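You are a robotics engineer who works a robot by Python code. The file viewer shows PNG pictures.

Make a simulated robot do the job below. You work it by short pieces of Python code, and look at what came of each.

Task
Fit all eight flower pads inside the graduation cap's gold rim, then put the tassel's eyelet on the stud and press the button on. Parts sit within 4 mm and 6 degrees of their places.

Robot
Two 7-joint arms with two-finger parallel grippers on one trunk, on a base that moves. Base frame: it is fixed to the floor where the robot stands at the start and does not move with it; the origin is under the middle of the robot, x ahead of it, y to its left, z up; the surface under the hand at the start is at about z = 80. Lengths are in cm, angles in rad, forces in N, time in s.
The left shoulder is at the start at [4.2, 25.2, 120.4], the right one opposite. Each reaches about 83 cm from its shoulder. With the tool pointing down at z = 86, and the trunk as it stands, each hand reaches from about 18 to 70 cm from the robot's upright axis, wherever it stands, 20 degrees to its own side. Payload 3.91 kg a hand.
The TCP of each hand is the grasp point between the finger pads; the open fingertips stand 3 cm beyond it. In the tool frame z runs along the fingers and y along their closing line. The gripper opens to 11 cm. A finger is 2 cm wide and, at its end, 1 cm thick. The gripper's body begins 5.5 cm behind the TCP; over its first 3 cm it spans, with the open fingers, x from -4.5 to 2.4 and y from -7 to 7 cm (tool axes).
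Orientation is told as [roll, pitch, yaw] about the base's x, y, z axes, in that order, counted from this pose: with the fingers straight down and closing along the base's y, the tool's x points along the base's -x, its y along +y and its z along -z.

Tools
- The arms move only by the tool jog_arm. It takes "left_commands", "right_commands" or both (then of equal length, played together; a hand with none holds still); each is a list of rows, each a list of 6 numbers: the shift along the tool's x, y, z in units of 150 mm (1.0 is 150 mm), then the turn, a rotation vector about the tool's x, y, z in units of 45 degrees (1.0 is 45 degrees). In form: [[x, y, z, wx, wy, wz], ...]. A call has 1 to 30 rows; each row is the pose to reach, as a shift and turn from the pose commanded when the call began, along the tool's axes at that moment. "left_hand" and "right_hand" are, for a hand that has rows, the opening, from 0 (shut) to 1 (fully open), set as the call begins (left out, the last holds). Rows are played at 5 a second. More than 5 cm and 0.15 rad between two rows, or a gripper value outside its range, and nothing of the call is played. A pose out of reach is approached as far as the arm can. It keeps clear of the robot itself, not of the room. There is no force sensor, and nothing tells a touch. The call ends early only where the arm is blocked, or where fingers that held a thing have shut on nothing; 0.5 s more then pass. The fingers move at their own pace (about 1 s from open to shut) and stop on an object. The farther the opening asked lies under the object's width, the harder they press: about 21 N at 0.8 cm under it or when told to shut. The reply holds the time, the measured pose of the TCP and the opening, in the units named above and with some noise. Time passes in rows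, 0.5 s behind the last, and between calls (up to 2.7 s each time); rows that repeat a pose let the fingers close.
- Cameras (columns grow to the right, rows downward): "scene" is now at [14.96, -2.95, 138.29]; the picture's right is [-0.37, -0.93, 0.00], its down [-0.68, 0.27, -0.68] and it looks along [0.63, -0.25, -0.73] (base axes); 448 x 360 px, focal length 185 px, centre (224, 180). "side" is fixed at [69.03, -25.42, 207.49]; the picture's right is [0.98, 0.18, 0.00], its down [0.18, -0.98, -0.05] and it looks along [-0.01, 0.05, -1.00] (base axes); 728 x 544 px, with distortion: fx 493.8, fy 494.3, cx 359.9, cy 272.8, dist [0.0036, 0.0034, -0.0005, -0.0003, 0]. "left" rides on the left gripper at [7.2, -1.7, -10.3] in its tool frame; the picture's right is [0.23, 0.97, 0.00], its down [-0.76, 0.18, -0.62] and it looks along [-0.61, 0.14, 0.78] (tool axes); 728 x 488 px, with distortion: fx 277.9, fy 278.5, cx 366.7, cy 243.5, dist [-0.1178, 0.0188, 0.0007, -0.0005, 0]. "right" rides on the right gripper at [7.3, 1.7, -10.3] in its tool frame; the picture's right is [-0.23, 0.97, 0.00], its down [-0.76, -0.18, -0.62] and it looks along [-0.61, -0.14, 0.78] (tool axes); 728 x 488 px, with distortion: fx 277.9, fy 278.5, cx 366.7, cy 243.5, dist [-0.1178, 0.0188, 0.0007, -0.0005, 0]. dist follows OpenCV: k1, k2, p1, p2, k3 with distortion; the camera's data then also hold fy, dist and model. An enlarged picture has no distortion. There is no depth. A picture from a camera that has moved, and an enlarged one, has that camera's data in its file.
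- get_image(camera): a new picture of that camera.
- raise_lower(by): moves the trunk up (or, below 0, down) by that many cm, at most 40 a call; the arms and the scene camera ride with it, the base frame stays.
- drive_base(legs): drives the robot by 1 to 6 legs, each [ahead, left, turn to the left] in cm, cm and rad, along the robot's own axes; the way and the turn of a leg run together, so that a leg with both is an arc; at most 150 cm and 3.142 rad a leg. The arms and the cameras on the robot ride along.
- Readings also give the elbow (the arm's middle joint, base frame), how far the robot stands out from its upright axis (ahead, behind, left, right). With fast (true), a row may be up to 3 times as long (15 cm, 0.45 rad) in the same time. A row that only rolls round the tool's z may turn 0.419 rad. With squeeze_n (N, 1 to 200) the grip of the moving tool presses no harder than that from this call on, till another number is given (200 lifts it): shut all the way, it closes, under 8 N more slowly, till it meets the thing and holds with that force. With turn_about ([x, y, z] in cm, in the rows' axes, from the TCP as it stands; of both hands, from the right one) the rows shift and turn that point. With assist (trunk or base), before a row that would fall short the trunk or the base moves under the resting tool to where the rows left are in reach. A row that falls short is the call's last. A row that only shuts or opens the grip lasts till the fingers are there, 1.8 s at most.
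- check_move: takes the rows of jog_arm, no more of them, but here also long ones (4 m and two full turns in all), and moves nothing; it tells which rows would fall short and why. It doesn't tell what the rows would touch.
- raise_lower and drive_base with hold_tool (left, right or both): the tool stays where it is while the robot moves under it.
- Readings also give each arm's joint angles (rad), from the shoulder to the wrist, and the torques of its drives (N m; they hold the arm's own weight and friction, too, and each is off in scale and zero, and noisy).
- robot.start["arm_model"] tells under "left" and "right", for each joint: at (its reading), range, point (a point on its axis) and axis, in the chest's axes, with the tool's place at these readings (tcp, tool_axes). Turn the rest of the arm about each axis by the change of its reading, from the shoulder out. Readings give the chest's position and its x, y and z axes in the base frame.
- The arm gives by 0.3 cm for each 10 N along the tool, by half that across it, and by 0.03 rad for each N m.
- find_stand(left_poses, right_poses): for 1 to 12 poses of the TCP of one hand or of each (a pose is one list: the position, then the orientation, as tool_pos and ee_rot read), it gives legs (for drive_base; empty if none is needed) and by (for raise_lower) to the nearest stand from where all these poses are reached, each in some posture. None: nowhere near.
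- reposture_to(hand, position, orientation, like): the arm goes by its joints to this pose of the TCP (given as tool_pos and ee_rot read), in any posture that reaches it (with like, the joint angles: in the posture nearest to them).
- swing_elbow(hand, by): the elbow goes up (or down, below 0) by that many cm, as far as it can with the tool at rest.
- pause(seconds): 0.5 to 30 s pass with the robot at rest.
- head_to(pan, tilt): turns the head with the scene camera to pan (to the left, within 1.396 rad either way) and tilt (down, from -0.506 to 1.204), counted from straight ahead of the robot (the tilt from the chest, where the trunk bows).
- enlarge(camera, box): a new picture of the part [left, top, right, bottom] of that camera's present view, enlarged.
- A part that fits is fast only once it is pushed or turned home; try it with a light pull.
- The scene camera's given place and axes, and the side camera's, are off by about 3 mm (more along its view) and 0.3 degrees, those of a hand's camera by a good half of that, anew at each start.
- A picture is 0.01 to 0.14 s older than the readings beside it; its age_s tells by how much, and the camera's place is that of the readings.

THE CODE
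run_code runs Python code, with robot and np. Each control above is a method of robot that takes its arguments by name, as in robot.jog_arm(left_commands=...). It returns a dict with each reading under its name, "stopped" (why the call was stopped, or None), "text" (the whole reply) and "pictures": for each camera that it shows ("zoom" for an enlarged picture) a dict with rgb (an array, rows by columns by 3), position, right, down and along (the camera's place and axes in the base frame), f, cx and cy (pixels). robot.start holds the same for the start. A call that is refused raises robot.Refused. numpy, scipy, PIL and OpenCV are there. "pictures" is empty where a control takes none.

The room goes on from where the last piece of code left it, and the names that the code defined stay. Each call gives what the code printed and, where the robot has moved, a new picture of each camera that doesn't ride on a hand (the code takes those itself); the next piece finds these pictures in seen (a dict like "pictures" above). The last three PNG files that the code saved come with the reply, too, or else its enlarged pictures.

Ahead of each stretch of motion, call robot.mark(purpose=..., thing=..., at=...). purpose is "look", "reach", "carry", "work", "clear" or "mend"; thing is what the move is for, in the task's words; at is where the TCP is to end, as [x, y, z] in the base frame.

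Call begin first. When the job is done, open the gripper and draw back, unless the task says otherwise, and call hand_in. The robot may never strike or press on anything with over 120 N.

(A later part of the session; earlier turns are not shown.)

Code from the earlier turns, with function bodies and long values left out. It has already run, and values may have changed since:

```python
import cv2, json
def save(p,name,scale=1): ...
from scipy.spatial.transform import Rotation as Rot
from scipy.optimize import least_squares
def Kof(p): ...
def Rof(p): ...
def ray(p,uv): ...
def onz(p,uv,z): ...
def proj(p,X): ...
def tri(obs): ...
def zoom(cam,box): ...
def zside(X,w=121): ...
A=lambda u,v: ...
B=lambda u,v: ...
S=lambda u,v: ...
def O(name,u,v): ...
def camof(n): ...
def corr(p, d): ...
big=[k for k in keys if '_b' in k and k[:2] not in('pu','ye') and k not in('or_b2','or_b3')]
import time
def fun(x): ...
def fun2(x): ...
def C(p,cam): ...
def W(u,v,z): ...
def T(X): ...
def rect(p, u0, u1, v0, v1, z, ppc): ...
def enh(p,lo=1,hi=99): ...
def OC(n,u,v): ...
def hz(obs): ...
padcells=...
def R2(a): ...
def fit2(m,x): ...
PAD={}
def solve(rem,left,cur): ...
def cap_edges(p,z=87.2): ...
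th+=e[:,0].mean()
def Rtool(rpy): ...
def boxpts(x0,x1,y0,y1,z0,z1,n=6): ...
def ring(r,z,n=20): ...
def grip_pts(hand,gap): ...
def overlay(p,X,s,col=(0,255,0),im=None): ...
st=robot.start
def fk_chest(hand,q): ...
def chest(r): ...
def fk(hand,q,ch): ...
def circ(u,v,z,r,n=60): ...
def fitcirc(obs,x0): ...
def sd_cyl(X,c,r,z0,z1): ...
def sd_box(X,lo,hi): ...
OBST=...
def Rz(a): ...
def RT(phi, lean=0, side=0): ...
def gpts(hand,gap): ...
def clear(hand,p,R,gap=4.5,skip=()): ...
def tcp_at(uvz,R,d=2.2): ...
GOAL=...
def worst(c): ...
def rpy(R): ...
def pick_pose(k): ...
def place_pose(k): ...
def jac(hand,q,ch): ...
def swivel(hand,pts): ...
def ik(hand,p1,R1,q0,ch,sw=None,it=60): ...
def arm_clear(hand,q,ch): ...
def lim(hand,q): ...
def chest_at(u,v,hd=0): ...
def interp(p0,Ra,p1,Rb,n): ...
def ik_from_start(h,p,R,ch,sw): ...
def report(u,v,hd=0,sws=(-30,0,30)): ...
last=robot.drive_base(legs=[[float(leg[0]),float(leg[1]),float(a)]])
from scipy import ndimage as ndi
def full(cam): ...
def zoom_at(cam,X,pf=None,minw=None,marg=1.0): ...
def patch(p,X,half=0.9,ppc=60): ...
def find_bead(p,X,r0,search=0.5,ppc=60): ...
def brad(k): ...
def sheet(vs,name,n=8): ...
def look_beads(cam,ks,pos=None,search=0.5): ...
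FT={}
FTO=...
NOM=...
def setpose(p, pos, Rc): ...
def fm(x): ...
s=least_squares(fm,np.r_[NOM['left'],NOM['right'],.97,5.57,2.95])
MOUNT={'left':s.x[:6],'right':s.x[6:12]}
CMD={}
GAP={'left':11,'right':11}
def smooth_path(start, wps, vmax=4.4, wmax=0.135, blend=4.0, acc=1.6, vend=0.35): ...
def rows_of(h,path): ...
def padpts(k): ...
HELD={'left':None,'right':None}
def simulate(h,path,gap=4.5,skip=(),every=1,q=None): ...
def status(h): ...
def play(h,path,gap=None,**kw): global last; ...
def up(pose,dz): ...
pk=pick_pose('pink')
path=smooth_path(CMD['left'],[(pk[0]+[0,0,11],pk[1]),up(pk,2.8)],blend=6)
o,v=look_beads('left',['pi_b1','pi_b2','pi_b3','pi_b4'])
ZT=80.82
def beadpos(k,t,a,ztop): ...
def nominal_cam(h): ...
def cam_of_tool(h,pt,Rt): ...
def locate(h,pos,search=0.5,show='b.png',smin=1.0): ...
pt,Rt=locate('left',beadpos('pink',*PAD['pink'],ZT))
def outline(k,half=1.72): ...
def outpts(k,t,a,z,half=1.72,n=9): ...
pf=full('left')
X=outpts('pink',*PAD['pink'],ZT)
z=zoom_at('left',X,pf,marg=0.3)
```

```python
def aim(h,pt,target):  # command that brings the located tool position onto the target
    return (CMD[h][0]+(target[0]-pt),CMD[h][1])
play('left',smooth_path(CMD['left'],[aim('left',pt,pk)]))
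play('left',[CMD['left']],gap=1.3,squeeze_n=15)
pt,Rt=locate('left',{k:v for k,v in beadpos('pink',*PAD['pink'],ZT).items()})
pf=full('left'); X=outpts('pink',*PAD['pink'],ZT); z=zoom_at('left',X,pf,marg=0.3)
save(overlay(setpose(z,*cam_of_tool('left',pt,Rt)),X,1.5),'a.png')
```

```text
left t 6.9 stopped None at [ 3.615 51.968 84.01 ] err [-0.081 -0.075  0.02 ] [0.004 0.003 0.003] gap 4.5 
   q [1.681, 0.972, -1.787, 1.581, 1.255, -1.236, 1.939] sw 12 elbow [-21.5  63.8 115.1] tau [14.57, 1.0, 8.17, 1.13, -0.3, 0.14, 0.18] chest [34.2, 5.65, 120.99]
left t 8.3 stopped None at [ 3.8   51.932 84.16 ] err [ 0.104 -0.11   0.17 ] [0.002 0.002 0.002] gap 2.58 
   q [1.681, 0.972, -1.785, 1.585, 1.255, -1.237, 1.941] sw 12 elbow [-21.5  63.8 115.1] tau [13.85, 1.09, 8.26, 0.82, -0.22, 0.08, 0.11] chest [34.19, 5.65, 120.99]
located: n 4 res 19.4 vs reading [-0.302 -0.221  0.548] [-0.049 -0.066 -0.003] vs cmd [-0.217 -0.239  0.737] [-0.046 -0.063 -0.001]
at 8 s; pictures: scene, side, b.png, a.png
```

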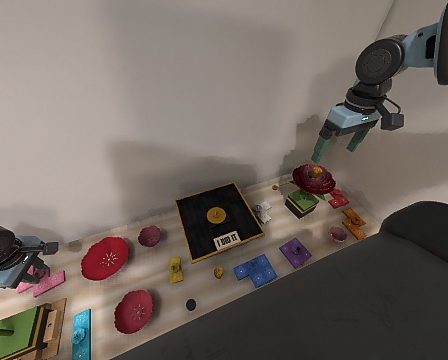

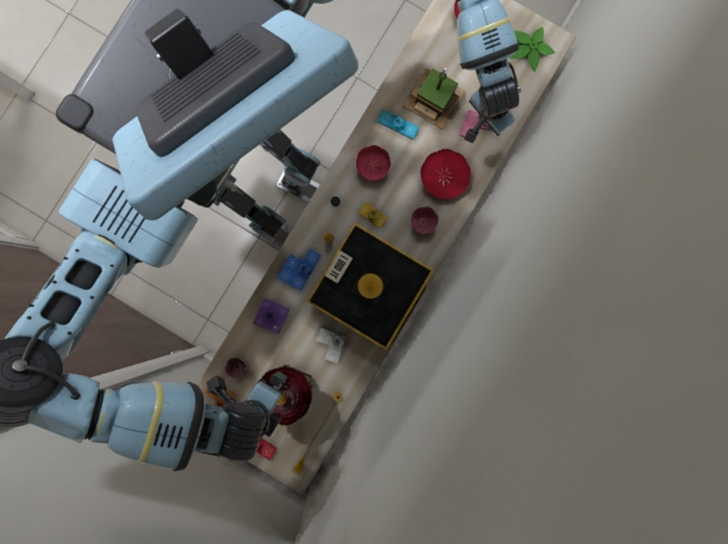

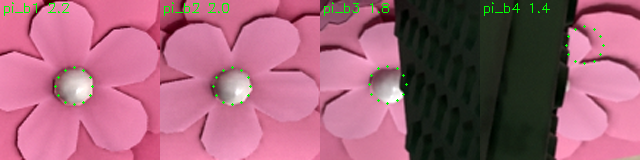

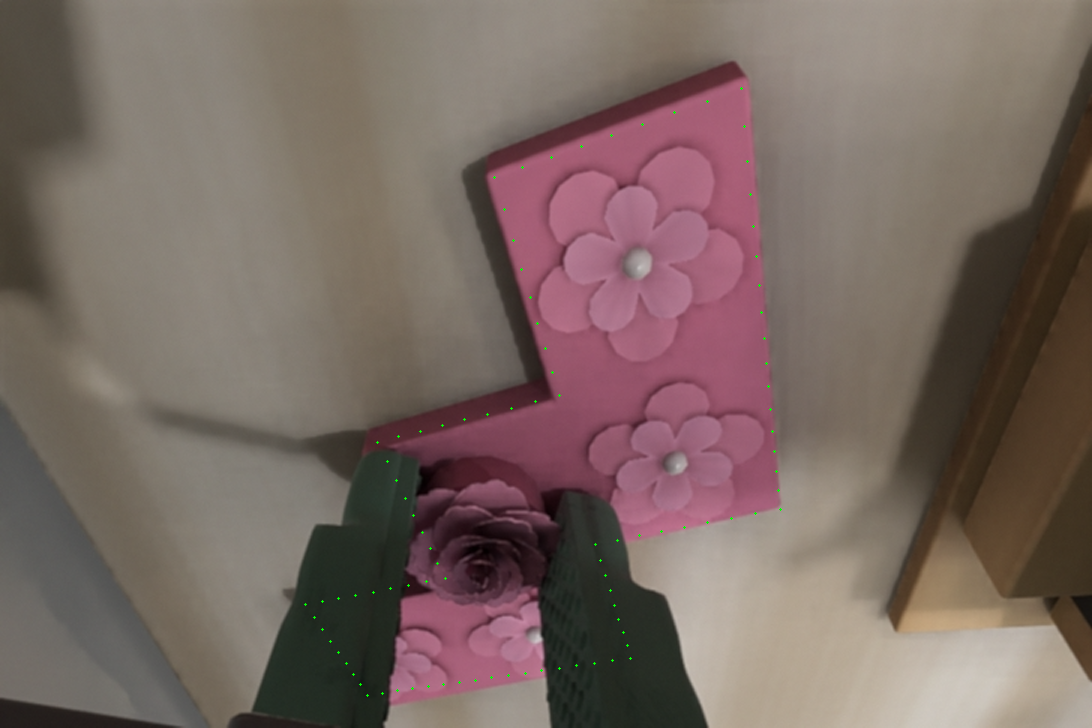

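```python
RW=Rz(th)
def toT(pose): return T(pose[0]),RW.T@pose[1]
def toW(pose): return W(*pose[0]),RW@pose[1]
def bump(pose,x): return pose[0]+x[:3],cv2.Rodrigues(np.array(x[3:6],float))[0]@pose[1]
CAPM=dict(rin=10.81,rout=11.29,zt=87.19,zf=86.39,dr=3.02,dz=87.22,ph=3.54,pu=-7.24,hub=3.52)
HALF=1.725
def capfeat(cam,M=None):
    M=M or CAPM; X=[];N=[];tag=[]
    def seg(a,b,n,zt,zb,t,cnt):
        n=np.r_[n,0.]
        for s in (np.arange(cnt)+.5)/cnt:
            x=np.r_[np.array(a)*(1-s)+np.array(b)*s,zt]
            if n@(cam-x)>0:
                if zb is None: continue
                x[2]=zb
            X.append(x);N.append(n);tag.append(t)
    for i in range(4):
        r=R2(i*np.pi/2)
        seg(r@[M['rin'],-10.5],r@[M['rin'],10.5],r@[-1,0],M['zt'],M['zf'],'rin%d'%i,36)
        seg(r@[M['rout'],-11],r@[M['rout'],11],r@[1,0],M['zt'],None,'rout%d'%i,30)
    seg([M['pu'],-3.3],[M['pu'],3.3],[1,0],M['zt'],M['zf'],'plq0',12)
    for s in(-1,1): seg([-10.3,s*M['ph']],[-7.5,s*M['ph']],[0,s],M['zt'],M['zf'],'plq%d'%s,6)
    for a in np.linspace(0,2*np.pi,48,endpoint=False):
        n=np.array([np.cos(a),np.sin(a),0]); X.append(n*M['dr']+[0,0,M['dz']]);N.append(n);tag.append('disc')
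    return np.array(X),np.array(N),np.array(tag)
def padfeat(k,cam,flush=False):  # cam in the pad's frame, origin at the top face under the rose
    X=[];N=[]
    for a,b,n in outline(k,HALF):
        n=np.r_[n,0]
        for s in (np.arange(8)+.5)/8:
            x=np.r_[a*(1-s)+b*s,0]; d=cam-x; f=n@d/d[2]
            if f>0:
                if f>0.25 or flush: X.append(x.copy());N.append(n)
                if flush: continue
                x[2]=-0.8
            X.append(x);N.append(n)
    return np.array(X),np.array(N)
def in_pad(k,X,m=0.0):
    ins=np.zeros(len(X),bool)
    for c in padcells[k]['cells']: ins|=(np.abs(X[:,:2]-np.array(c)*3.6).max(1)<HALF+m)&(X[:,2]<0+m)&(X[:,2]>-0.8-m)
    return ins|((np.hypot(X[:,0],X[:,1])<1.55)&(X[:,2]>0.1)&(X[:,2]<2.2))
def in_hand(h,X,gap,own):
    x,y,z=X.T; ay=np.abs(y); g=gap/2
    o=(np.abs(x)<1.2)&(ay>g-0.15)&(ay<g+np.where(z>0.9,1.25,1.75))&(z<3.15)&(z>-6)
    o|=(x>-2.5)&(x<2.5)&(ay<5.7)&(z<-5.3)&(z>-9.5)
    if not own: o|=((np.hypot(x,y)<5)&(z<-6)&(z>-24))|(np.linalg.norm(X-[8,1.9 if h=='right' else -1.9,-11.3],axis=1)<2.3)
    return o
PLACED={}
def occluded(X,camp,cam,tools,held,own=None):
    d=camp-X; Ld=np.linalg.norm(d,axis=1); d/=Ld[:,None]; s=np.r_[np.arange(0.12,4,0.08),np.arange(4,40,0.25)]
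    S_=(X[:,None]+d[:,None]*np.minimum(s[None,:],Ld[:,None])[...,None]).reshape(-1,3); o=np.zeros(len(S_),bool)
    for h,(p,R) in tools.items(): o|=in_hand(h,(S_-p)@R,last[h+'_finger_gap'],h==cam)
    for k,(p,R) in list(held.items())+[kv for kv in PLACED.items() if kv[0] not in held]: o|=in_pad(k,(S_-p)@R,-0.01 if k==own else 0.12)
    o|=(np.hypot(S_[:,0],S_[:,1])<0.5)&(S_[:,2]<89.5)&(S_[:,2]>87)
    return o.reshape(len(X),-1).any(1)
def tiles(cam,X=None):
    if cam in('left','right'): bx=[[x,y,x+243,y+163] for y in(0,150) for x in(0,162,323,485)]
    else:
        pf=C(full(cam),cam); uv=proj(pf,W(*(np.array([[-11.4,-11.4,87],[11.4,11.4,87],[-11.4,11.4,87],[11.4,-11.4,87]]) if X is None else X).T)); lo=uv.min(0)-3; hi=uv.max(0)+3; w,hh=(75,60) if cam=='scene' else (121,90)
        def rng(a,b,w): n=int(np.ceil((b-a-w)/(w*0.85)))+1; return [(a+b-w)/2] if n<=1 else np.linspace(a,b-w,n)
        bx=[[x,y,x+w,y+hh] for x in rng(lo[0],hi[0],w) for y in rng(lo[1],hi[1],hh)]
    out=[]
    for b in bx:
        z=zoom(cam,b); z['lab']=ndi.gaussian_filter(cv2.cvtColor(np.ascontiguousarray(z['rgb']).astype(np.float32)/255,cv2.COLOR_RGB2Lab),(0.7,0.7,0)); out.append(z)
    return out
def nproj(cp,X): c=(X-cp[0])@cp[1]; return c[...,:2]/np.maximum(c[...,2:],1e-3)
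def pick_tile(tl,n):
    m=np.array([np.minimum((n*z['f']+[z['cx'],z['cy']]).min(-1),(np.array(z['rgb'].shape[1::-1])-(n*z['f']+[z['cx'],z['cy']])).min(-1)) for z in tl]); return m.argmax(0),m.max(0)
def sample(tl,n,ti,key='lab'):
    out=np.zeros(n.shape[:-1]+(3,),np.float32)
    for i,z in enumerate(tl):
        k=ti==i
        if k.any():
            uv=n[k]*z['f']+[z['cx']-.5,z['cy']-.5]
            out[k]=np.stack([ndi.map_coordinates(z[key][...,c].astype(np.float32),[uv[...,1],uv[...,0]],order=1,mode='nearest') for c in range(3)],-1)
    return out
def edges(tl,cp,X,N,srch):
    Tn=np.cross([0,0,1],N); s=np.arange(-srch,srch+1e-6,0.01); ti,m=pick_tile(tl,nproj(cp,X))
    G=X[:,None,None]+s[None,:,None,None]*N[:,None,None]+np.linspace(-.12,.12,5)[None,None,:,None]*Tn[:,None,None]
    pr=sample(tl,nproj(cp,G),ti).mean(2); g=np.linalg.norm(ndi.gaussian_filter1d(pr,1.5,axis=1,order=1),axis=2)
    i=(g*np.exp(-0.5*(s/srch)**2)).argmax(1); ok=(m>6)&(i>1)&(i<len(s)-2); r=np.arange(len(X)); pk_=g[r,i]; ok&=pk_>0.5
    w=np.clip(g-0.7*pk_[:,None],0,None)*(np.abs(np.arange(len(s))[None]-i[:,None])<=6); off=(w*s).sum(1)/(w.sum(1)+1e-9)
    E_=X+off[:,None]*N; a=nproj(cp,E_); t=nproj(cp,E_+0.05*Tn)-a; nn=np.c_[-t[:,1],t[:,0]]; nn/=np.linalg.norm(nn,axis=1,keepdims=True)+1e-12
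    sc=((nproj(cp,E_+0.05*N)-a)*nn).sum(1)/0.05
    return ok,a,nn/np.where(np.abs(sc)>1e-6,sc,1)[:,None]
def view(tl,cp,u0,u1,v0,v1,z,ppc,pts=()):
    us=u1-(np.arange(int((u1-u0)*ppc))+.5)/ppc; vs=v1-(np.arange(int((v1-v0)*ppc))+.5)/ppc; UU,VV=np.meshgrid(us,vs,indexing='ij')
    n=nproj(cp,np.stack([UU,VV,UU*0+z],-1)); ti,m=pick_tile(tl,n); im=sample(tl,n,ti,'rgb'); im[m<0]=0; im=np.ascontiguousarray((255*(im/255)**0.7).astype(np.uint8))
    for X,col in pts:
        X=cp[0]+(X-cp[0])*((z-cp[0][2])/(X[:,2]-cp[0][2]))[:,None]
        for x in X: cv2.circle(im,(int((v1-x[1])*ppc),int((u1-x[0])*ppc)),1,col,-1)
    return im
def cam_prior(cam):
    if cam in('left','right'): pf,pt,Rt=nominal_cam(cam); return toT(cam_of_tool(cam,pt,Rt)),np.array([.12]*3+[.004]*3)
    p=C(full(cam),cam); return toT((p['position'],Rof(p).T)),np.array([.05]*3+[.001]*3)*(1 if cam=='scene' else 0.3)
def tools_now(): return {h:toT(nominal_cam(h)[1:]) for h in('left','right')}
t0=time.time(); TL={c:tiles(c) for c in('right','scene','side')}; print(time.time()-t0)
pri={c:cam_prior(c) for c in TL}; tl_=tools_now(); mk=list(CAPM); x=np.zeros(18+len(mk))
for srch in(0.3,0.15,0.1):
    M={k:CAPM[k]+x[18+i] for i,k in enumerate(mk)}; ob={}
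    for j,c in enumerate(TL):
        cp=bump(pri[c][0],x[6*j:]); X,N,tag=capfeat(pri[c][0][0],M); ok,a,nn=edges(TL[c],cp,X,N,srch); ok&=~occluded(X,cp[0],c,tl_,{}); ob[c]=(ok,a,nn,tag)
    def fn(x,parts=False):
        M={k:CAPM[k]+x[18+i] for i,k in enumerate(mk)}; r=[]
        for j,c in enumerate(TL):
            ok,a,nn,tag=ob[c]; X=capfeat(pri[c][0][0],M)[0]; r.append((((nproj(bump(pri[c][0],x[6*j:]),X)-a)*nn).sum(1))[ok]/0.015)
        if parts: return r
        return np.concatenate(r+[x[6*j:6*j+6]/pri[c][1] for j,c in enumerate(TL)]+[x[18:]/0.05])
    x=least_squares(fn,x,loss='soft_l1',x_scale=np.r_[np.tile([.1]*3+[.002]*3,3),[.05]*len(mk)]).x
print({k:round(CAPM[k]+x[18+i],3) for i,k in enumerate(mk)},x[:18].reshape(3,6))
for c,r in zip(TL,fn(x,True)):
    tg=ob[c][3][ob[c][0]]; print(c,{str(t):(int((tg==t).sum()),round(float(np.median(r[tg==t]))*.015,3)) for t in np.unique(tg)})
cp=bump(pri['right'][0],x); save(view(TL['right'],cp,-12,12,-12,12,87.2,42,[(capfeat(cp[0],M)[0][ob['right'][0]],(0,255,0))]),'a.png')
```

```text
11.393449068069458
{'rin': np.float64(10.889), 'rout': np.float64(11.322), 'zt': np.float64(87.151), 'zf': np.float64(86.383), 'dr': np.float64(3.011), 'dz': np.float64(87.301), 'ph': np.float64(3.571), 'pu': np.float64(-7.251), 'hub': np.float64(3.52)} [[-0.223 -0.031  0.146  0.003 -0.001 -0.001]
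 [-0.296  0.059  0.017 -0.    -0.004 -0.   ]
 [-0.001  0.003 -0.003 -0.     0.    -0.   ]]
right {'disc': (48, 0.003), 'plq-1': (6, 0.008), 'plq0': (12, -0.002), 'plq1': (6, -0.043), 'rin1': (24, 0.004), 'rin2': (22, -0.009), 'rin3': (33, 0.005), 'rout0': (27, -0.001), 'rout1': (18, 0.011)}
scene {'disc': (48, -0.007), 'plq-1': (6, -0.011), 'plq0': (12, -0.008), 'plq1': (6, 0.005), 'rin0': (30, 0.001), 'rin1': (36, -0.012), 'rin2': (36, 0.004), 'rin3': (36, -0.019), 'rout0': (30, 0.003), 'rout1': (30, -0.028), 'rout3': (30, -0.018)}
side {'disc': (48, 0.003), 'plq-1': (6, 0.002), 'plq0': (12, 0.015), 'plq1': (6, 0.01), 'rin0': (36, 0.01), 'rin1': (36, 0.029), 'rin2': (36, 0.005), 'rin3': (36, -0.014), 'rout0': (30, 0.007), 'rout1': (30, 0.024), 'rout2': (30, 0.01), 'rout3': (30, -0.013)}
at 8 s; pictures: a.png
```

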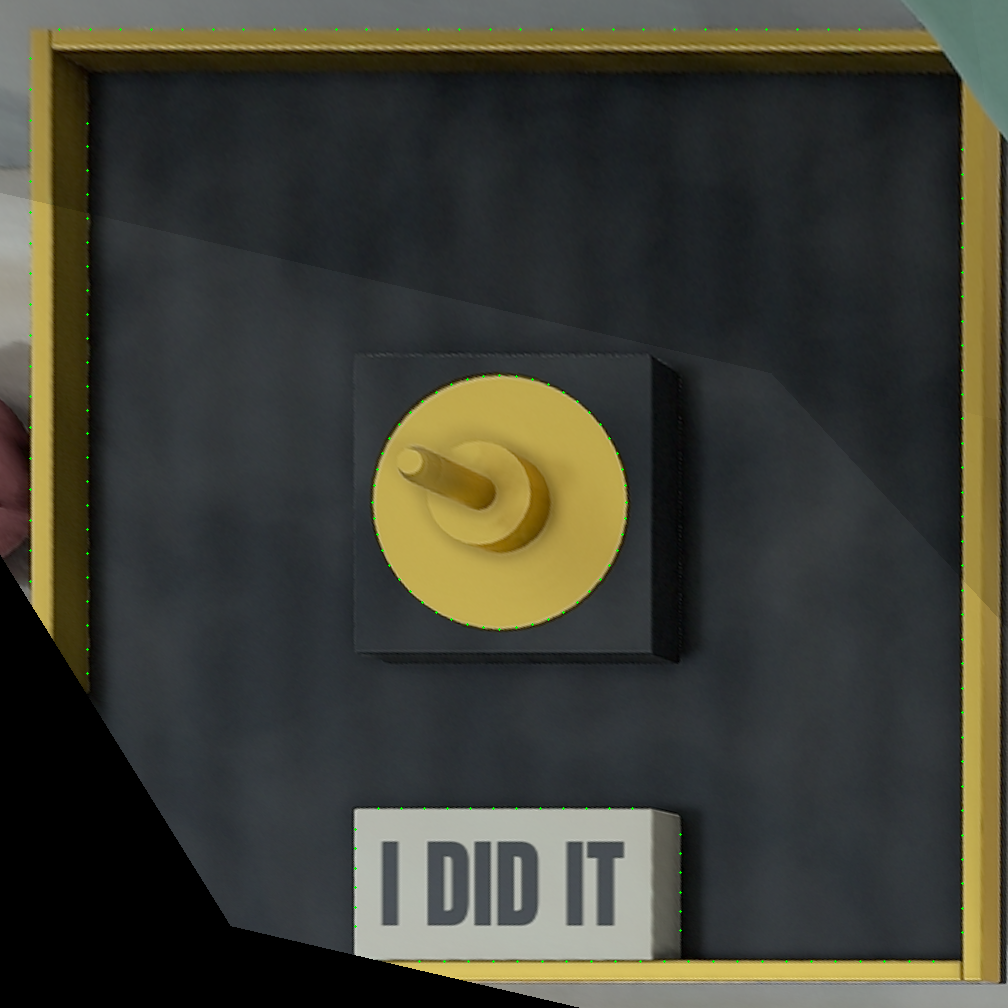

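```python
CAPM.update(rin=10.875,rout=11.32,zt=87.16,zf=86.39,dr=3.01,dz=87.28,ph=3.55,pu=-7.26)
ZC=87.19
def beads_of(k): return {b:np.r_[np.array(c)*3.6,0.25 if b in big else 0.24] for b,c in padcells[k]['beads'].items()}
def fit(cams,pads,cap=True,srchs=(0.4,0.2,0.1),TL=None,verbose=True,use_placed=True):
    # pads: {name:(pose in table frame, sigmas, flush)}
    TL=TL or {c:tiles(c) for c in cams}; pri={c:cam_prior(c) for c in cams}; tl_=tools_now(); nc=len(cams); names=list(pads); x=np.zeros(6*nc+6*len(names))
    sig=np.concatenate([pri[c][1] for c in cams]+[np.array(pads[k][1]) for k in names])
    def poses(x):
        o=dict(PLACED); o.update({k:bump(pads[k][0],x[6*nc+6*i:]) for i,k in enumerate(names)}); o['cap']=(np.zeros(3),np.eye(3))
        return {c:bump(pri[c][0],x[6*j:]) for j,c in enumerate(cams)},o
    for srch in srchs:
        cps,ops=poses(x); held={k:ops[k] for k in names}; G=[]
        for c in cams:
            cp=cps[c]; se=0.02 if c in('left','right') else 0.05; sb=0.006 if c in('left','right') else 0.012
            if cap:
                X,N,tag=capfeat(cp[0]); ok,a,nn=edges(TL[c],cp,X,N,min(srch,0.3)); ok&=~occluded(X,cp[0],c,tl_,held); G.append((c,'cap','e',X[ok],a[ok],nn[ok],se))
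            for k in names+([k for k in PLACED if k not in names] if cap and use_placed else []):
                p,R=ops[k]
                if k in names and not pads[k][2]:
                    X,N=padfeat(k,R.T@(cp[0]-p)); Xw=X@R.T+p; ok,a,nn=edges(TL[c],cp,Xw,N@R.T,min(srch,0.2)); ok&=~occluded(Xw+0.02*N@R.T,cp[0],c,tl_,held,k); ok&=(Xw[:,2]>ZC)|(not cap)
                    if srch<0.3: G.append((c,k,'e',X[ok],a[ok],nn[ok],se))
                for b,Xb in beads_of(k).items():
                    Xw=R@Xb+p; ti,m=pick_tile(TL[c],nproj(cp,Xw[None]))
                    if m[0]<12 or occluded(Xw+np.array([[.12,0,.05],[-.12,0,.05],[0,.12,.05],[0,-.12,.05]]),cp[0],c,tl_,held,k).any(): continue
                    z=TL[c][ti[0]]; uv,s,vis=find_bead(setpose(z,*cp),Xw,brad(b),max(srch,0.2))
                    if not s>(0.8 if k=='white' else 1.3): continue
                    a=(uv-[z['cx'],z['cy']])/z['f']; dep=(Xw-cp[0])@cp[1][:,2]
                    G.append((c,k,b,np.array([Xb,Xb]),np.array([a,a]),np.eye(2)*dep,(sb if k in names else 0.015)*(2 if k=='white' else 1)))
        G=[g for g in G if len(g[3])]
        def res(x):
            cps,ops=poses(x); return [((nproj(cps[c],X@ops[k][1].T+ops[k][0])-a)*nn).sum(1)/s for c,k,t,X,a,nn,s in G]
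        for it in range(8):
            r=np.concatenate(res(x)); J=np.stack([(np.concatenate(res(x+np.eye(len(x))[i]*sig[i]*1e-3))-r)/1e-3 for i in range(len(x))],1)
            w=1/(1+(r/(2.0*(4 if it<2 else 1)))**2); x=x+sig*np.linalg.solve(J.T@(J*w[:,None])+np.eye(len(x)),-J.T@(w*r)-x/sig)
    cps,ops=poses(x); sd_=np.sqrt(np.diag(np.linalg.inv(J.T@(J*w[:,None])+np.eye(len(x)))))*sig
    if verbose:
        for j,c in enumerate(cams):
            print(' ',c,x[6*j:6*j+6],' '.join('%s:%d/%.3f'%(g[1] if g[2]=='e' else g[2],len(r),np.median(np.abs(r))*g[6]) for g,r in zip(G,res(x)) if g[0]==c))
        for i,k in enumerate(names):
            e=Rot.from_matrix(ops[k][1]).as_euler('zyx',degrees=True); print('  %s at'%k,ops[k][0],'yaw %.2f'%e[0],'normal',ops[k][1][:2,2],'sd',sd_[6*nc+6*i:][:6])
    pts={c:[(g[3]@ops[g[1]][1].T+ops[g[1]][0],(0,255,0)) for g in G if g[0]==c] for c in cams}
    return dict(TL=TL,cp=cps,op=ops,pts=pts)
def tool_of_cam(h,cp):
    R=cp[1]@Rot.from_rotvec(MOUNT[h][3:]).as_matrix().T; return cp[0]-R@MOUNT[h][:3],R
def table_pose(k): return np.r_[PAD[k][0],ZT],Rz(PAD[k][1])
def goal_pose(k,dz=0): return np.r_[GOAL[k][0],ZC+dz],Rz(np.radians(GOAL[k][1]))
INH={}
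def set_inhand(h,k,F):
    tp=tool_of_cam(h,F['cp'][h]); p,R=F['op'][k]; INH[h]=(tp[1].T@(p-tp[0]),tp[1].T@R)
    X=padpts(k); HELD[h]=np.r_[np.c_[X,np.full(len(X),-0.8)],np.c_[X,np.zeros(len(X))]]@INH[h][1].T+INH[h][0]
    c=toT(CMD[h]); print('  in hand',INH[h][0],Rot.from_matrix(INH[h][1]).as_rotvec(),'tool vs cmd',tp[0]-c[0],Rot.from_matrix(tp[1]@c[1].T).as_rotvec())
def grasp_fit(h,k,name='a.png'):
    F=fit([h],{k:(table_pose(k),[.1,.1,.02,.004,.004,.03],False)},cap=False); set_inhand(h,k,F); u,v=PAD[k][0]
    save(view(F['TL'][h],F['cp'][h],u-7,u+7,v-7,v+7,ZT,55,F['pts'][h]),name); return F
def tool_for(h,pose):
    R=pose[1]@INH[h][1].T; return toW((pose[0]-R@INH[h][0],R))
F=grasp_fit('left','pink')
hv=tool_for('left',goal_pose('pink',1.3)); c=CMD['left']
path=smooth_path(c,[up(c,10),up(hv,4),hv],blend=5)
simulate('left',path,gap=2.6)
```

```text
left [-0.07   0.003 -0.128 -0.001 -0.002  0.001] pink:67/0.005 pi_b1:2/0.003 pi_b2:2/0.019
  pink at [ 3.861 52.371 80.824] yaw 12.24 normal [0.003 0.001] sd [0.079 0.078 0.02  0.003 0.003 0.004]
  in hand [ 0.194 -0.025  3.241] [ 1.445 -2.611 -0.128] tool vs cmd [ 0.022 -0.018  0.059] [0.002 0.002 0.003]
0 [ 3.7 52.  85.1] sw 12 j6 0.75 | hand rod 4.5 | arm rod 5.8 | held rod 4.3 
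1 [ 3.7 52.  87.7] sw 10 j6 0.70 | hand back 5.1 | arm rod 7.5 | held rod 4.3 
2 [ 3.7 51.6 91.7] sw 8 j6 0.62 | hand back 5.1 | arm rod 10.3 | held rod 4.4 
3 [ 3.8 48.4 94.1] sw 7 j6 0.58 | hand back 5.1 | arm back 11.9 | held back 5.4 
4 [ 3.9 44.7 94.2] sw 6 j6 0.58 | hand back 5.2 | arm back 11.6 | held back 4.8 
5 [ 4.  41.  94.4] sw 6 j6 0.58 | hand back 5.4 | arm back 11.4 | held back 4.0 
6 [ 4.1 37.3 94.5] sw 6 j6 0.58 | hand back 5.7 | arm back 11.1 | held back 3.4 
7 [ 4.2 33.5 94.6] sw 5 j6 0.59 | hand back 6.1 | arm back 10.9 | held back 2.9 
8 [ 4.3 29.8 94.8] sw 5 j6 0.59 | hand back 6.4 | arm back 10.5 | held back 2.5 
9 [ 4.4 26.1 94.9] sw 5 j6 0.60 | hand back 6.3 | arm back 10.1 | held back 2.2 
10 [ 4.5 22.4 95. ] sw 5 j6 0.61 | hand back 6.3 | arm back 9.7 | held back 2.1 
11 [ 4.6 18.7 95.1] sw 5 j6 0.63 | hand back 6.4 | arm back 9.4 | held back 2.1 
12 [ 4.7 14.9 95.3] sw 4 j6 0.64 | hand cap 5.1 | arm back 9.1 | held back 2.3 
13 [ 4.8 11.2 95.4] sw 4 j2 0.58 | hand cap 5.1 | arm back 8.8 | held back 2.6 
14 [ 4.9  7.5 95.5] sw 4 j2 0.48 | hand cap 5.2 | arm back 8.6 | held back 3.0 
15 [ 5.   4.4 95.3] sw 3 j2 0.39 | hand cap 5.0 | arm back 8.5 | held back 3.4 
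16 [ 5.1  2.2 94.2] sw 3 j2 0.33 | hand cap 3.9 | arm back 8.5 | held cap 3.0 
17 [ 5.1  2.  92.5] sw 2 j2 0.31 | hand cap 2.2 | arm back 8.5 | held cap 1.3 
18 [ 5.1  2.  91.7] sw 2 j2 0.31 | hand cap 1.4 | arm back 8.5 | held cap 0.5 
every row is in reach
at 8 s; pictures: scene, side, a.png
```

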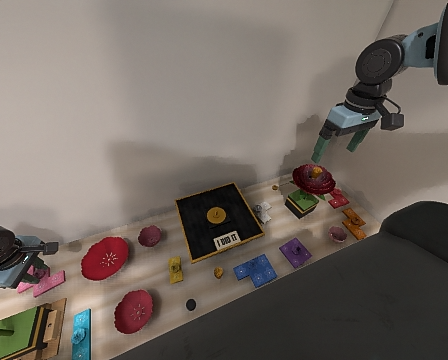

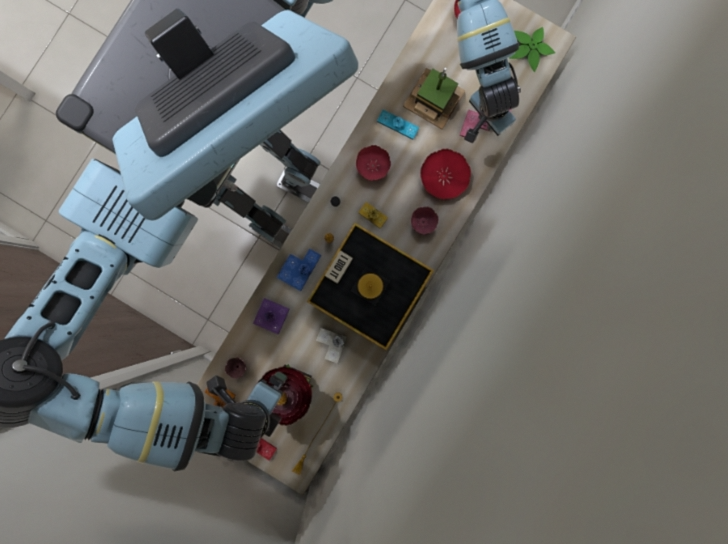

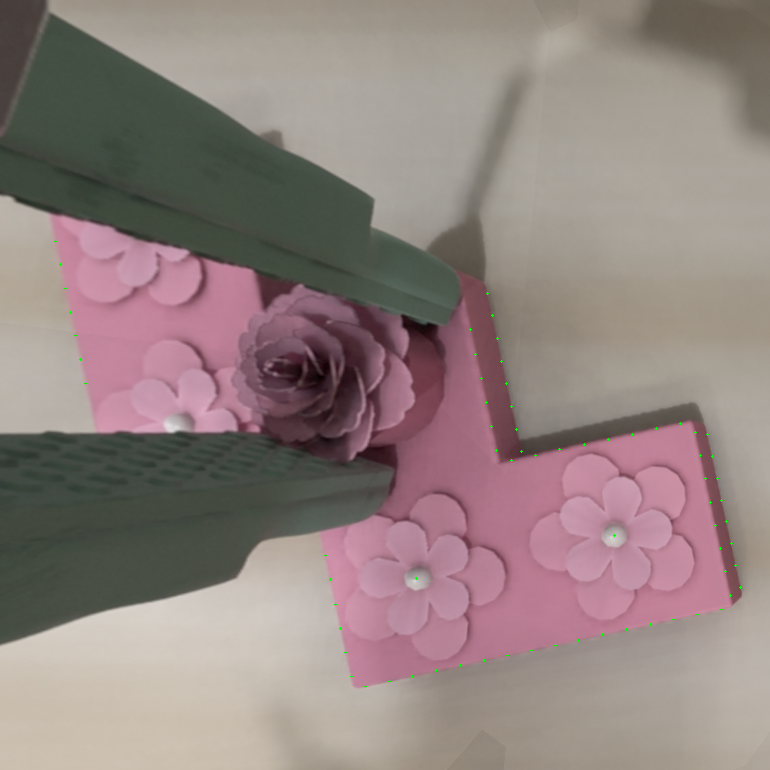

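```python
mid=interp(*up(c,10),*up(hv,4),2)[0]; mid=(mid[0]+RW@[-2,0,0],mid[1])
path=smooth_path(c,[up(c,10),mid,up(hv,4),hv],blend=5)
robot.mark(purpose='carry',thing='pink flower pad',at=tool_for('left',goal_pose('pink'))[0].tolist())
play('left',path)
def hover_fit(h,k,cams=None,sig=None,w=8.5):
    tp=toT(nominal_cam(h)[1:]); pose=(tp[0]+tp[1]@INH[h][0],tp[1]@INH[h][1]); cams=cams or [h,'scene']
    F=fit(cams,{k:(pose,sig or [.2,.2,.15,.02,.02,.03],False)}); set_inhand(h,k,F); u,v=GOAL[k][0]; p,R=F['op'][k]; g=goal_pose(k)
    X=np.concatenate([[s[0],s[1]] for s in outline(k,HALF)]); X=np.c_[X,np.full(len(X),-0.8)]; d=(X@R.T+p)-(X@g[1].T+g[0])
    print('  offset',p-g[0],'yaw %.2f'%np.degrees(Rot.from_matrix(R@g[1].T).as_rotvec()[2]),'worst corner',np.abs(d[:,:2]).max(0),'bottom above floor',d[:,2].min().round(2),d[:,2].max().round(2))
    save(np.concatenate([view(F['TL'][c],F['cp'][c],u-w,u+w,v-w,v+w,ZC,42,F['pts'][c]) for c in cams[:2]],1),'a.png'); return F
F=hover_fit('left','pink')
```

```text
left t 12.6 stopped None at [ 4.908  2.02  91.5  ] err [-0.183 -0.002 -0.215] [-0.003  0.002 -0.002] gap 2.58 
   q [1.759, -0.089, -1.703, 1.166, 1.37, -1.272, 0.735] sw 2 elbow [ -9.9  32.2 115.5] tau [17.41, -2.85, 6.96, 0.79, -0.3, 0.37, 0.05] chest [34.26, 5.66, 121.24]
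  left [-0.072  0.085  0.086 -0.003 -0.002 -0.001] cap:148/0.008 pink:68/0.011 pi_b1:2/0.002 pi_b2:2/0.020
  scene [-0.122  0.018  0.072  0.    -0.001 -0.001] cap:255/0.014 pink:31/0.037
  pink at [ 5.207  1.83  88.483] yaw -90.05 normal [-0.001 -0.002] sd [0.012 0.006 0.019 0.003 0.002 0.002]
  in hand [ 0.207 -0.03   3.214] [ 1.439 -2.607 -0.126] tool vs cmd [-0.185  0.041 -0.034] [-0.005 -0.003 -0.003]
  offset [-0.193  0.03   1.293] yaw -0.05 worst corner [0.197 0.036] bottom above floor 1.29 1.3
at 13 s; pictures: scene, side, a.png
```

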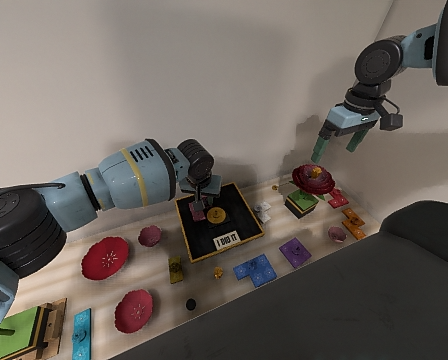

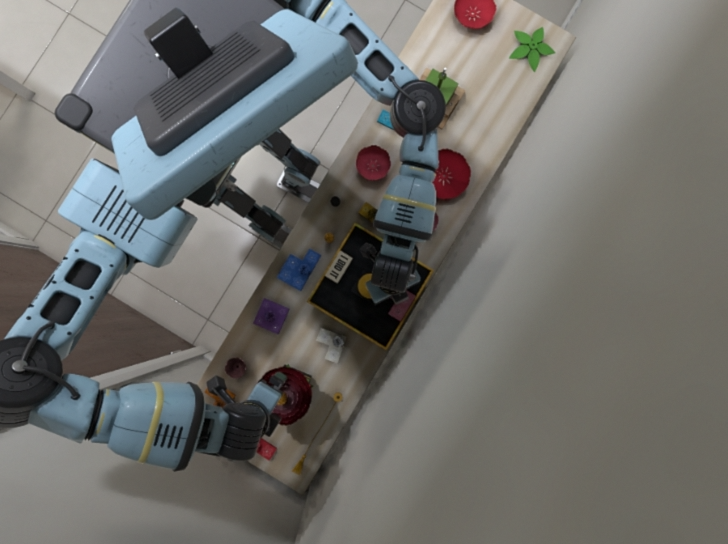

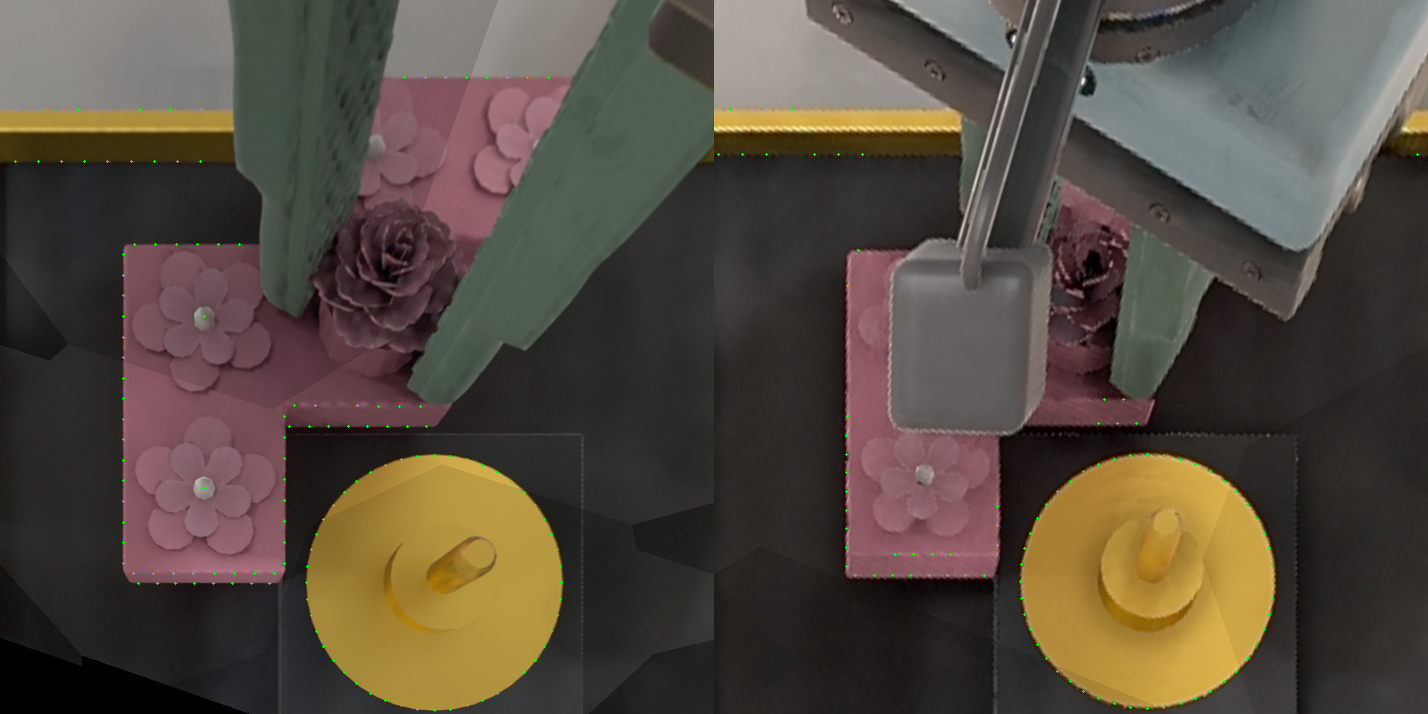

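```python
def corrected(h,k,F,dz,level=True,off=(0,0)):
    p,R=F['op'][k]; g=goal_pose(k,dz); rv=Rot.from_matrix(g[1]@R.T).as_rotvec()
    if not level or np.linalg.norm(rv[:2])<0.008: rv[:2]=0
    dR=Rot.from_rotvec(rv).as_matrix(); c=toT(CMD[h]); tp=tool_of_cam(h,F['cp'][h])
    return toW((c[0]+(g[0]+np.r_[off,0]+dR@(tp[0]-p)-tp[0]),dR@c[1]))
t=corrected('left','pink',F,0.95); play('left',[t])
F=hover_fit('left','pink')
```

```text
left t 13.2 stopped None at [ 5.107  1.893 91.23 ] err [-0.177 -0.099 -0.142] [-0.     0.002 -0.006] gap 2.58 
   q [1.754, -0.094, -1.703, 1.152, 1.368, -1.271, 0.728] sw 1 elbow [ -9.6  31.9 115.1] tau [16.65, -1.83, 7.07, 1.22, -0.27, 0.28, 0.11] chest [34.28, 5.66, 121.24]
  left [-0.211  0.067  0.048 -0.003 -0.003  0.   ] cap:151/0.008 pink:68/0.011 pi_b1:2/0.002 pi_b2:2/0.019
  scene [-0.124  0.018  0.073  0.    -0.001 -0.001] cap:255/0.013 pink:35/0.032
  pink at [ 5.354  1.743 88.183] yaw -90.08 normal [-0.002 -0.003] sd [0.012 0.006 0.019 0.003 0.002 0.002]
  in hand [ 0.207 -0.027  3.223] [ 1.439 -2.607 -0.123] tool vs cmd [-0.23  -0.019  0.019] [-0.004 -0.002 -0.005]
  offset [-0.046 -0.057  0.993] yaw -0.08 worst corner [0.051 0.061] bottom above floor 0.98 1.01
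at 13 s; pictures: scene, side, a.png
```

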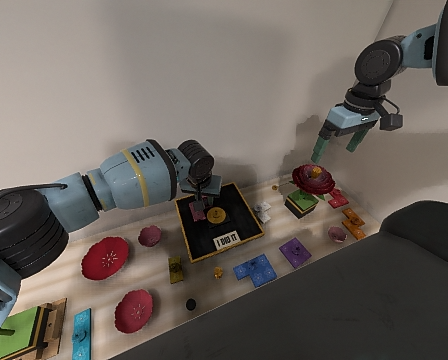

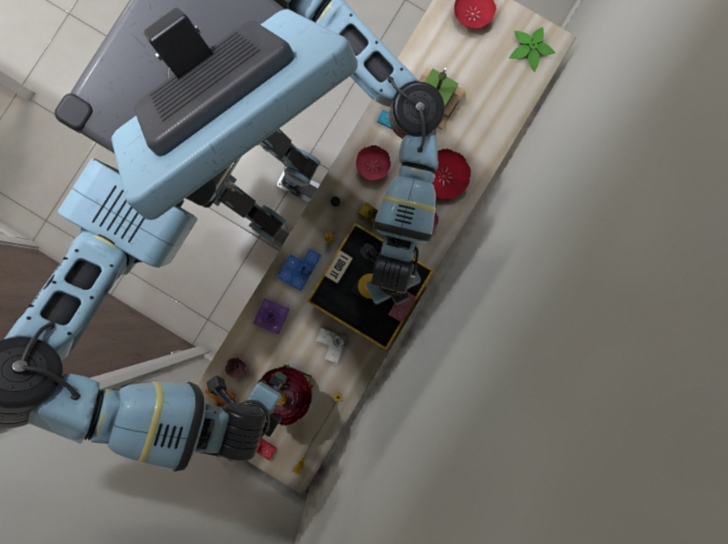

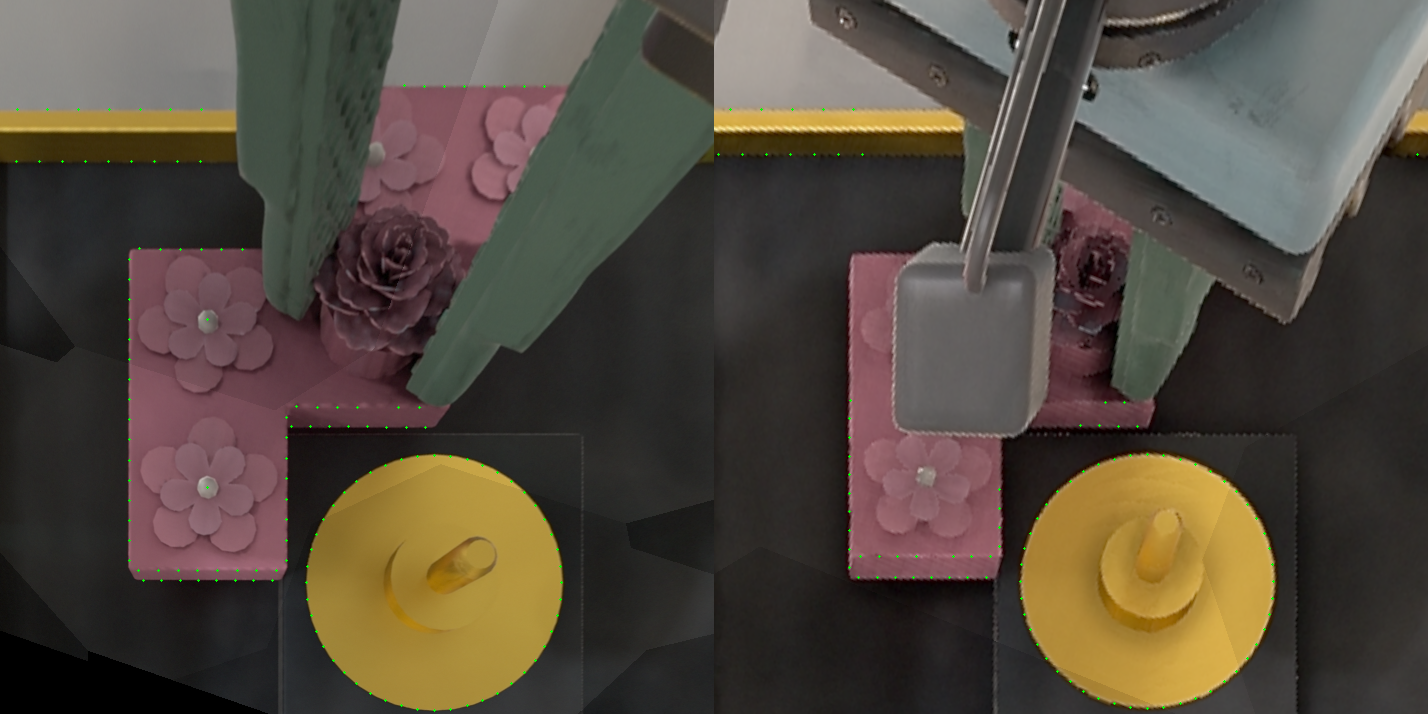

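```python
def lower(h,k,F,dz=-0.03,off=(0,0)):
    t=corrected(h,k,F,dz,off=off); d=CMD[h][0][2]-t[0][2]
    play(h,[up(t,d*0.85),up(t,d*0.45),t])
lower('left','pink',F)
F=hover_fit('left','pink')
```

```text
left t 14.1 stopped None at [ 5.081  2.044 90.81 ] err [-0.248 -0.004  0.461] [-0.001 -0.004 -0.007] gap 2.58 
   q [1.744, -0.098, -1.709, 1.14, 1.358, -1.262, 0.723] sw 1 elbow [ -9.8  31.4 115. ] tau [13.32, -2.14, 5.05, -0.33, -0.22, 0.33, 0.02] chest [34.01, 5.65, 121.12]
  left [-0.201 -0.06   0.023 -0.003 -0.003  0.009] cap:144/0.009 pink:39/0.003 pi_b1:2/0.009 pi_b2:2/0.020
  scene [-0.202 -0.078  0.072 -0.002  0.     0.005] cap:258/0.016 pink:12/0.036
  pink at [ 5.367  1.811 87.711] yaw -89.28 normal [-0.055 -0.007] sd [0.018 0.006 0.027 0.004 0.003 0.002]
  in hand [ 0.166 -0.028  3.168] [ 1.446 -2.63  -0.059] tool vs cmd [-0.307 -0.001  0.508] [-0.002 -0.007  0.002]
  offset [-0.033  0.011  0.521] yaw 0.71 worst corner [0.075 0.082] bottom above floor 0.24 0.83
at 14 s; pictures: scene, side, a.png
```

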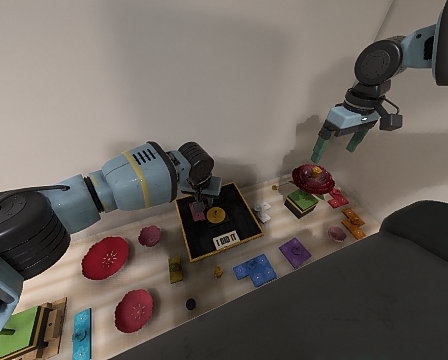

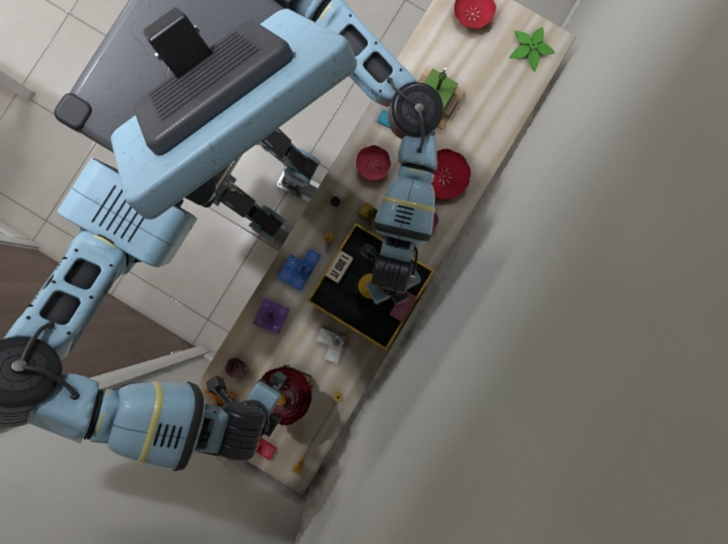

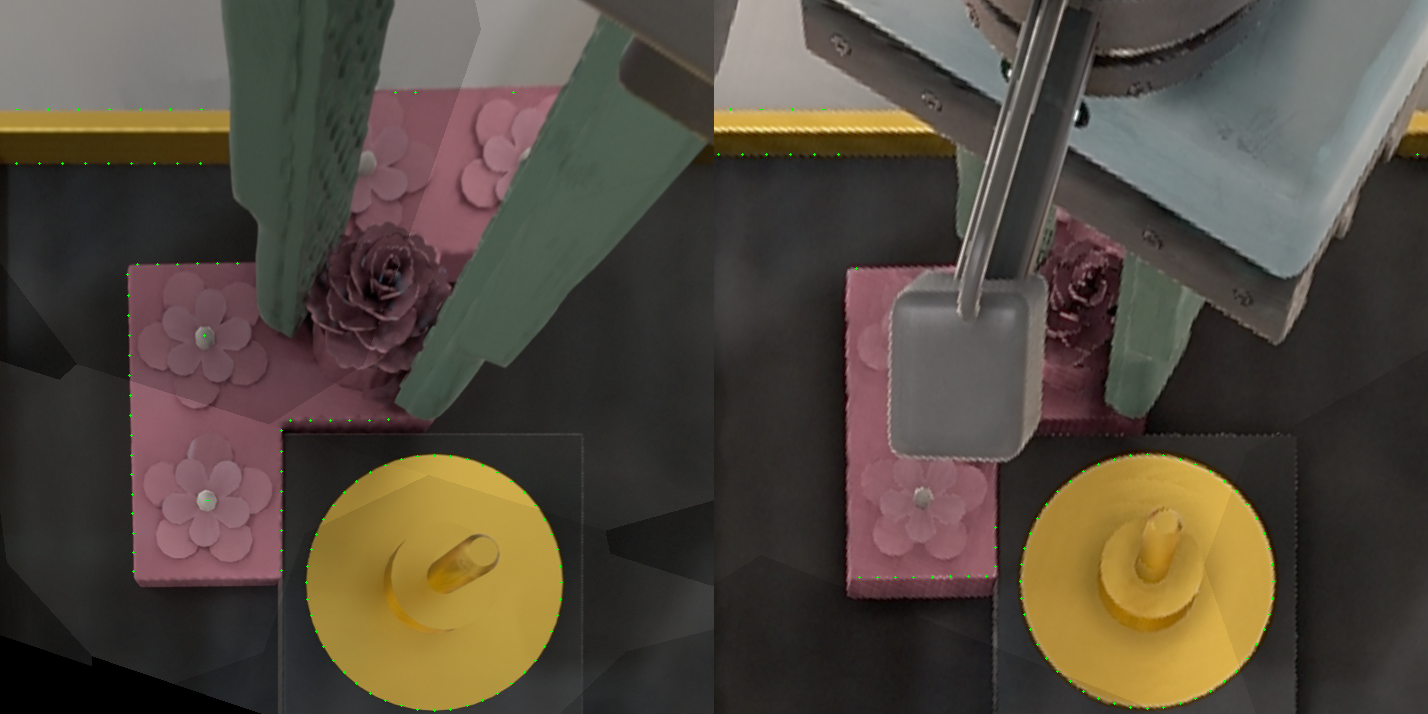

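```python
TLs=tiles('side'); cp=cam_prior('side')[0]
p,R=F['op']['pink']; X=np.concatenate([np.linspace(s[0],s[1],8) for s in outline('pink',HALF)]); Xt=np.c_[X,np.zeros(len(X))]@R.T+p
save(view(TLs,cp,-12,12,-12,12,ZC,42,[(capfeat(cp[0])[0],(0,255,0)),(Xt,(0,255,255))]),'a.png')
save(view(TLs,cp,6,12,-6,3,ZC,120,[(capfeat(cp[0])[0],(0,255,0)),(Xt,(0,255,255))]),'b.png')
F2=fit(['left','scene','side'],{'pink':(F['op']['pink'],[.2,.2,.15,.05,.05,.03],False)},TL=dict(F['TL'],side=TLs))
```

```text
left [-0.191 -0.06   0.026 -0.003 -0.002  0.008] cap:144/0.009 pink:43/0.012 pi_b1:2/0.006 pi_b2:2/0.018
  scene [-0.204 -0.077  0.071 -0.002  0.     0.005] cap:258/0.015 pink:12/0.025
  side [-0.015 -0.008 -0.018 -0.     0.001  0.002] cap:268/0.030 pink:23/0.055 pi_b4:2/0.056
  pink at [ 5.422  1.812 87.67 ] yaw -89.33 normal [-0.067  0.001] sd [0.01  0.005 0.018 0.003 0.003 0.001]
at 14 s; pictures: a.png, b.png
```

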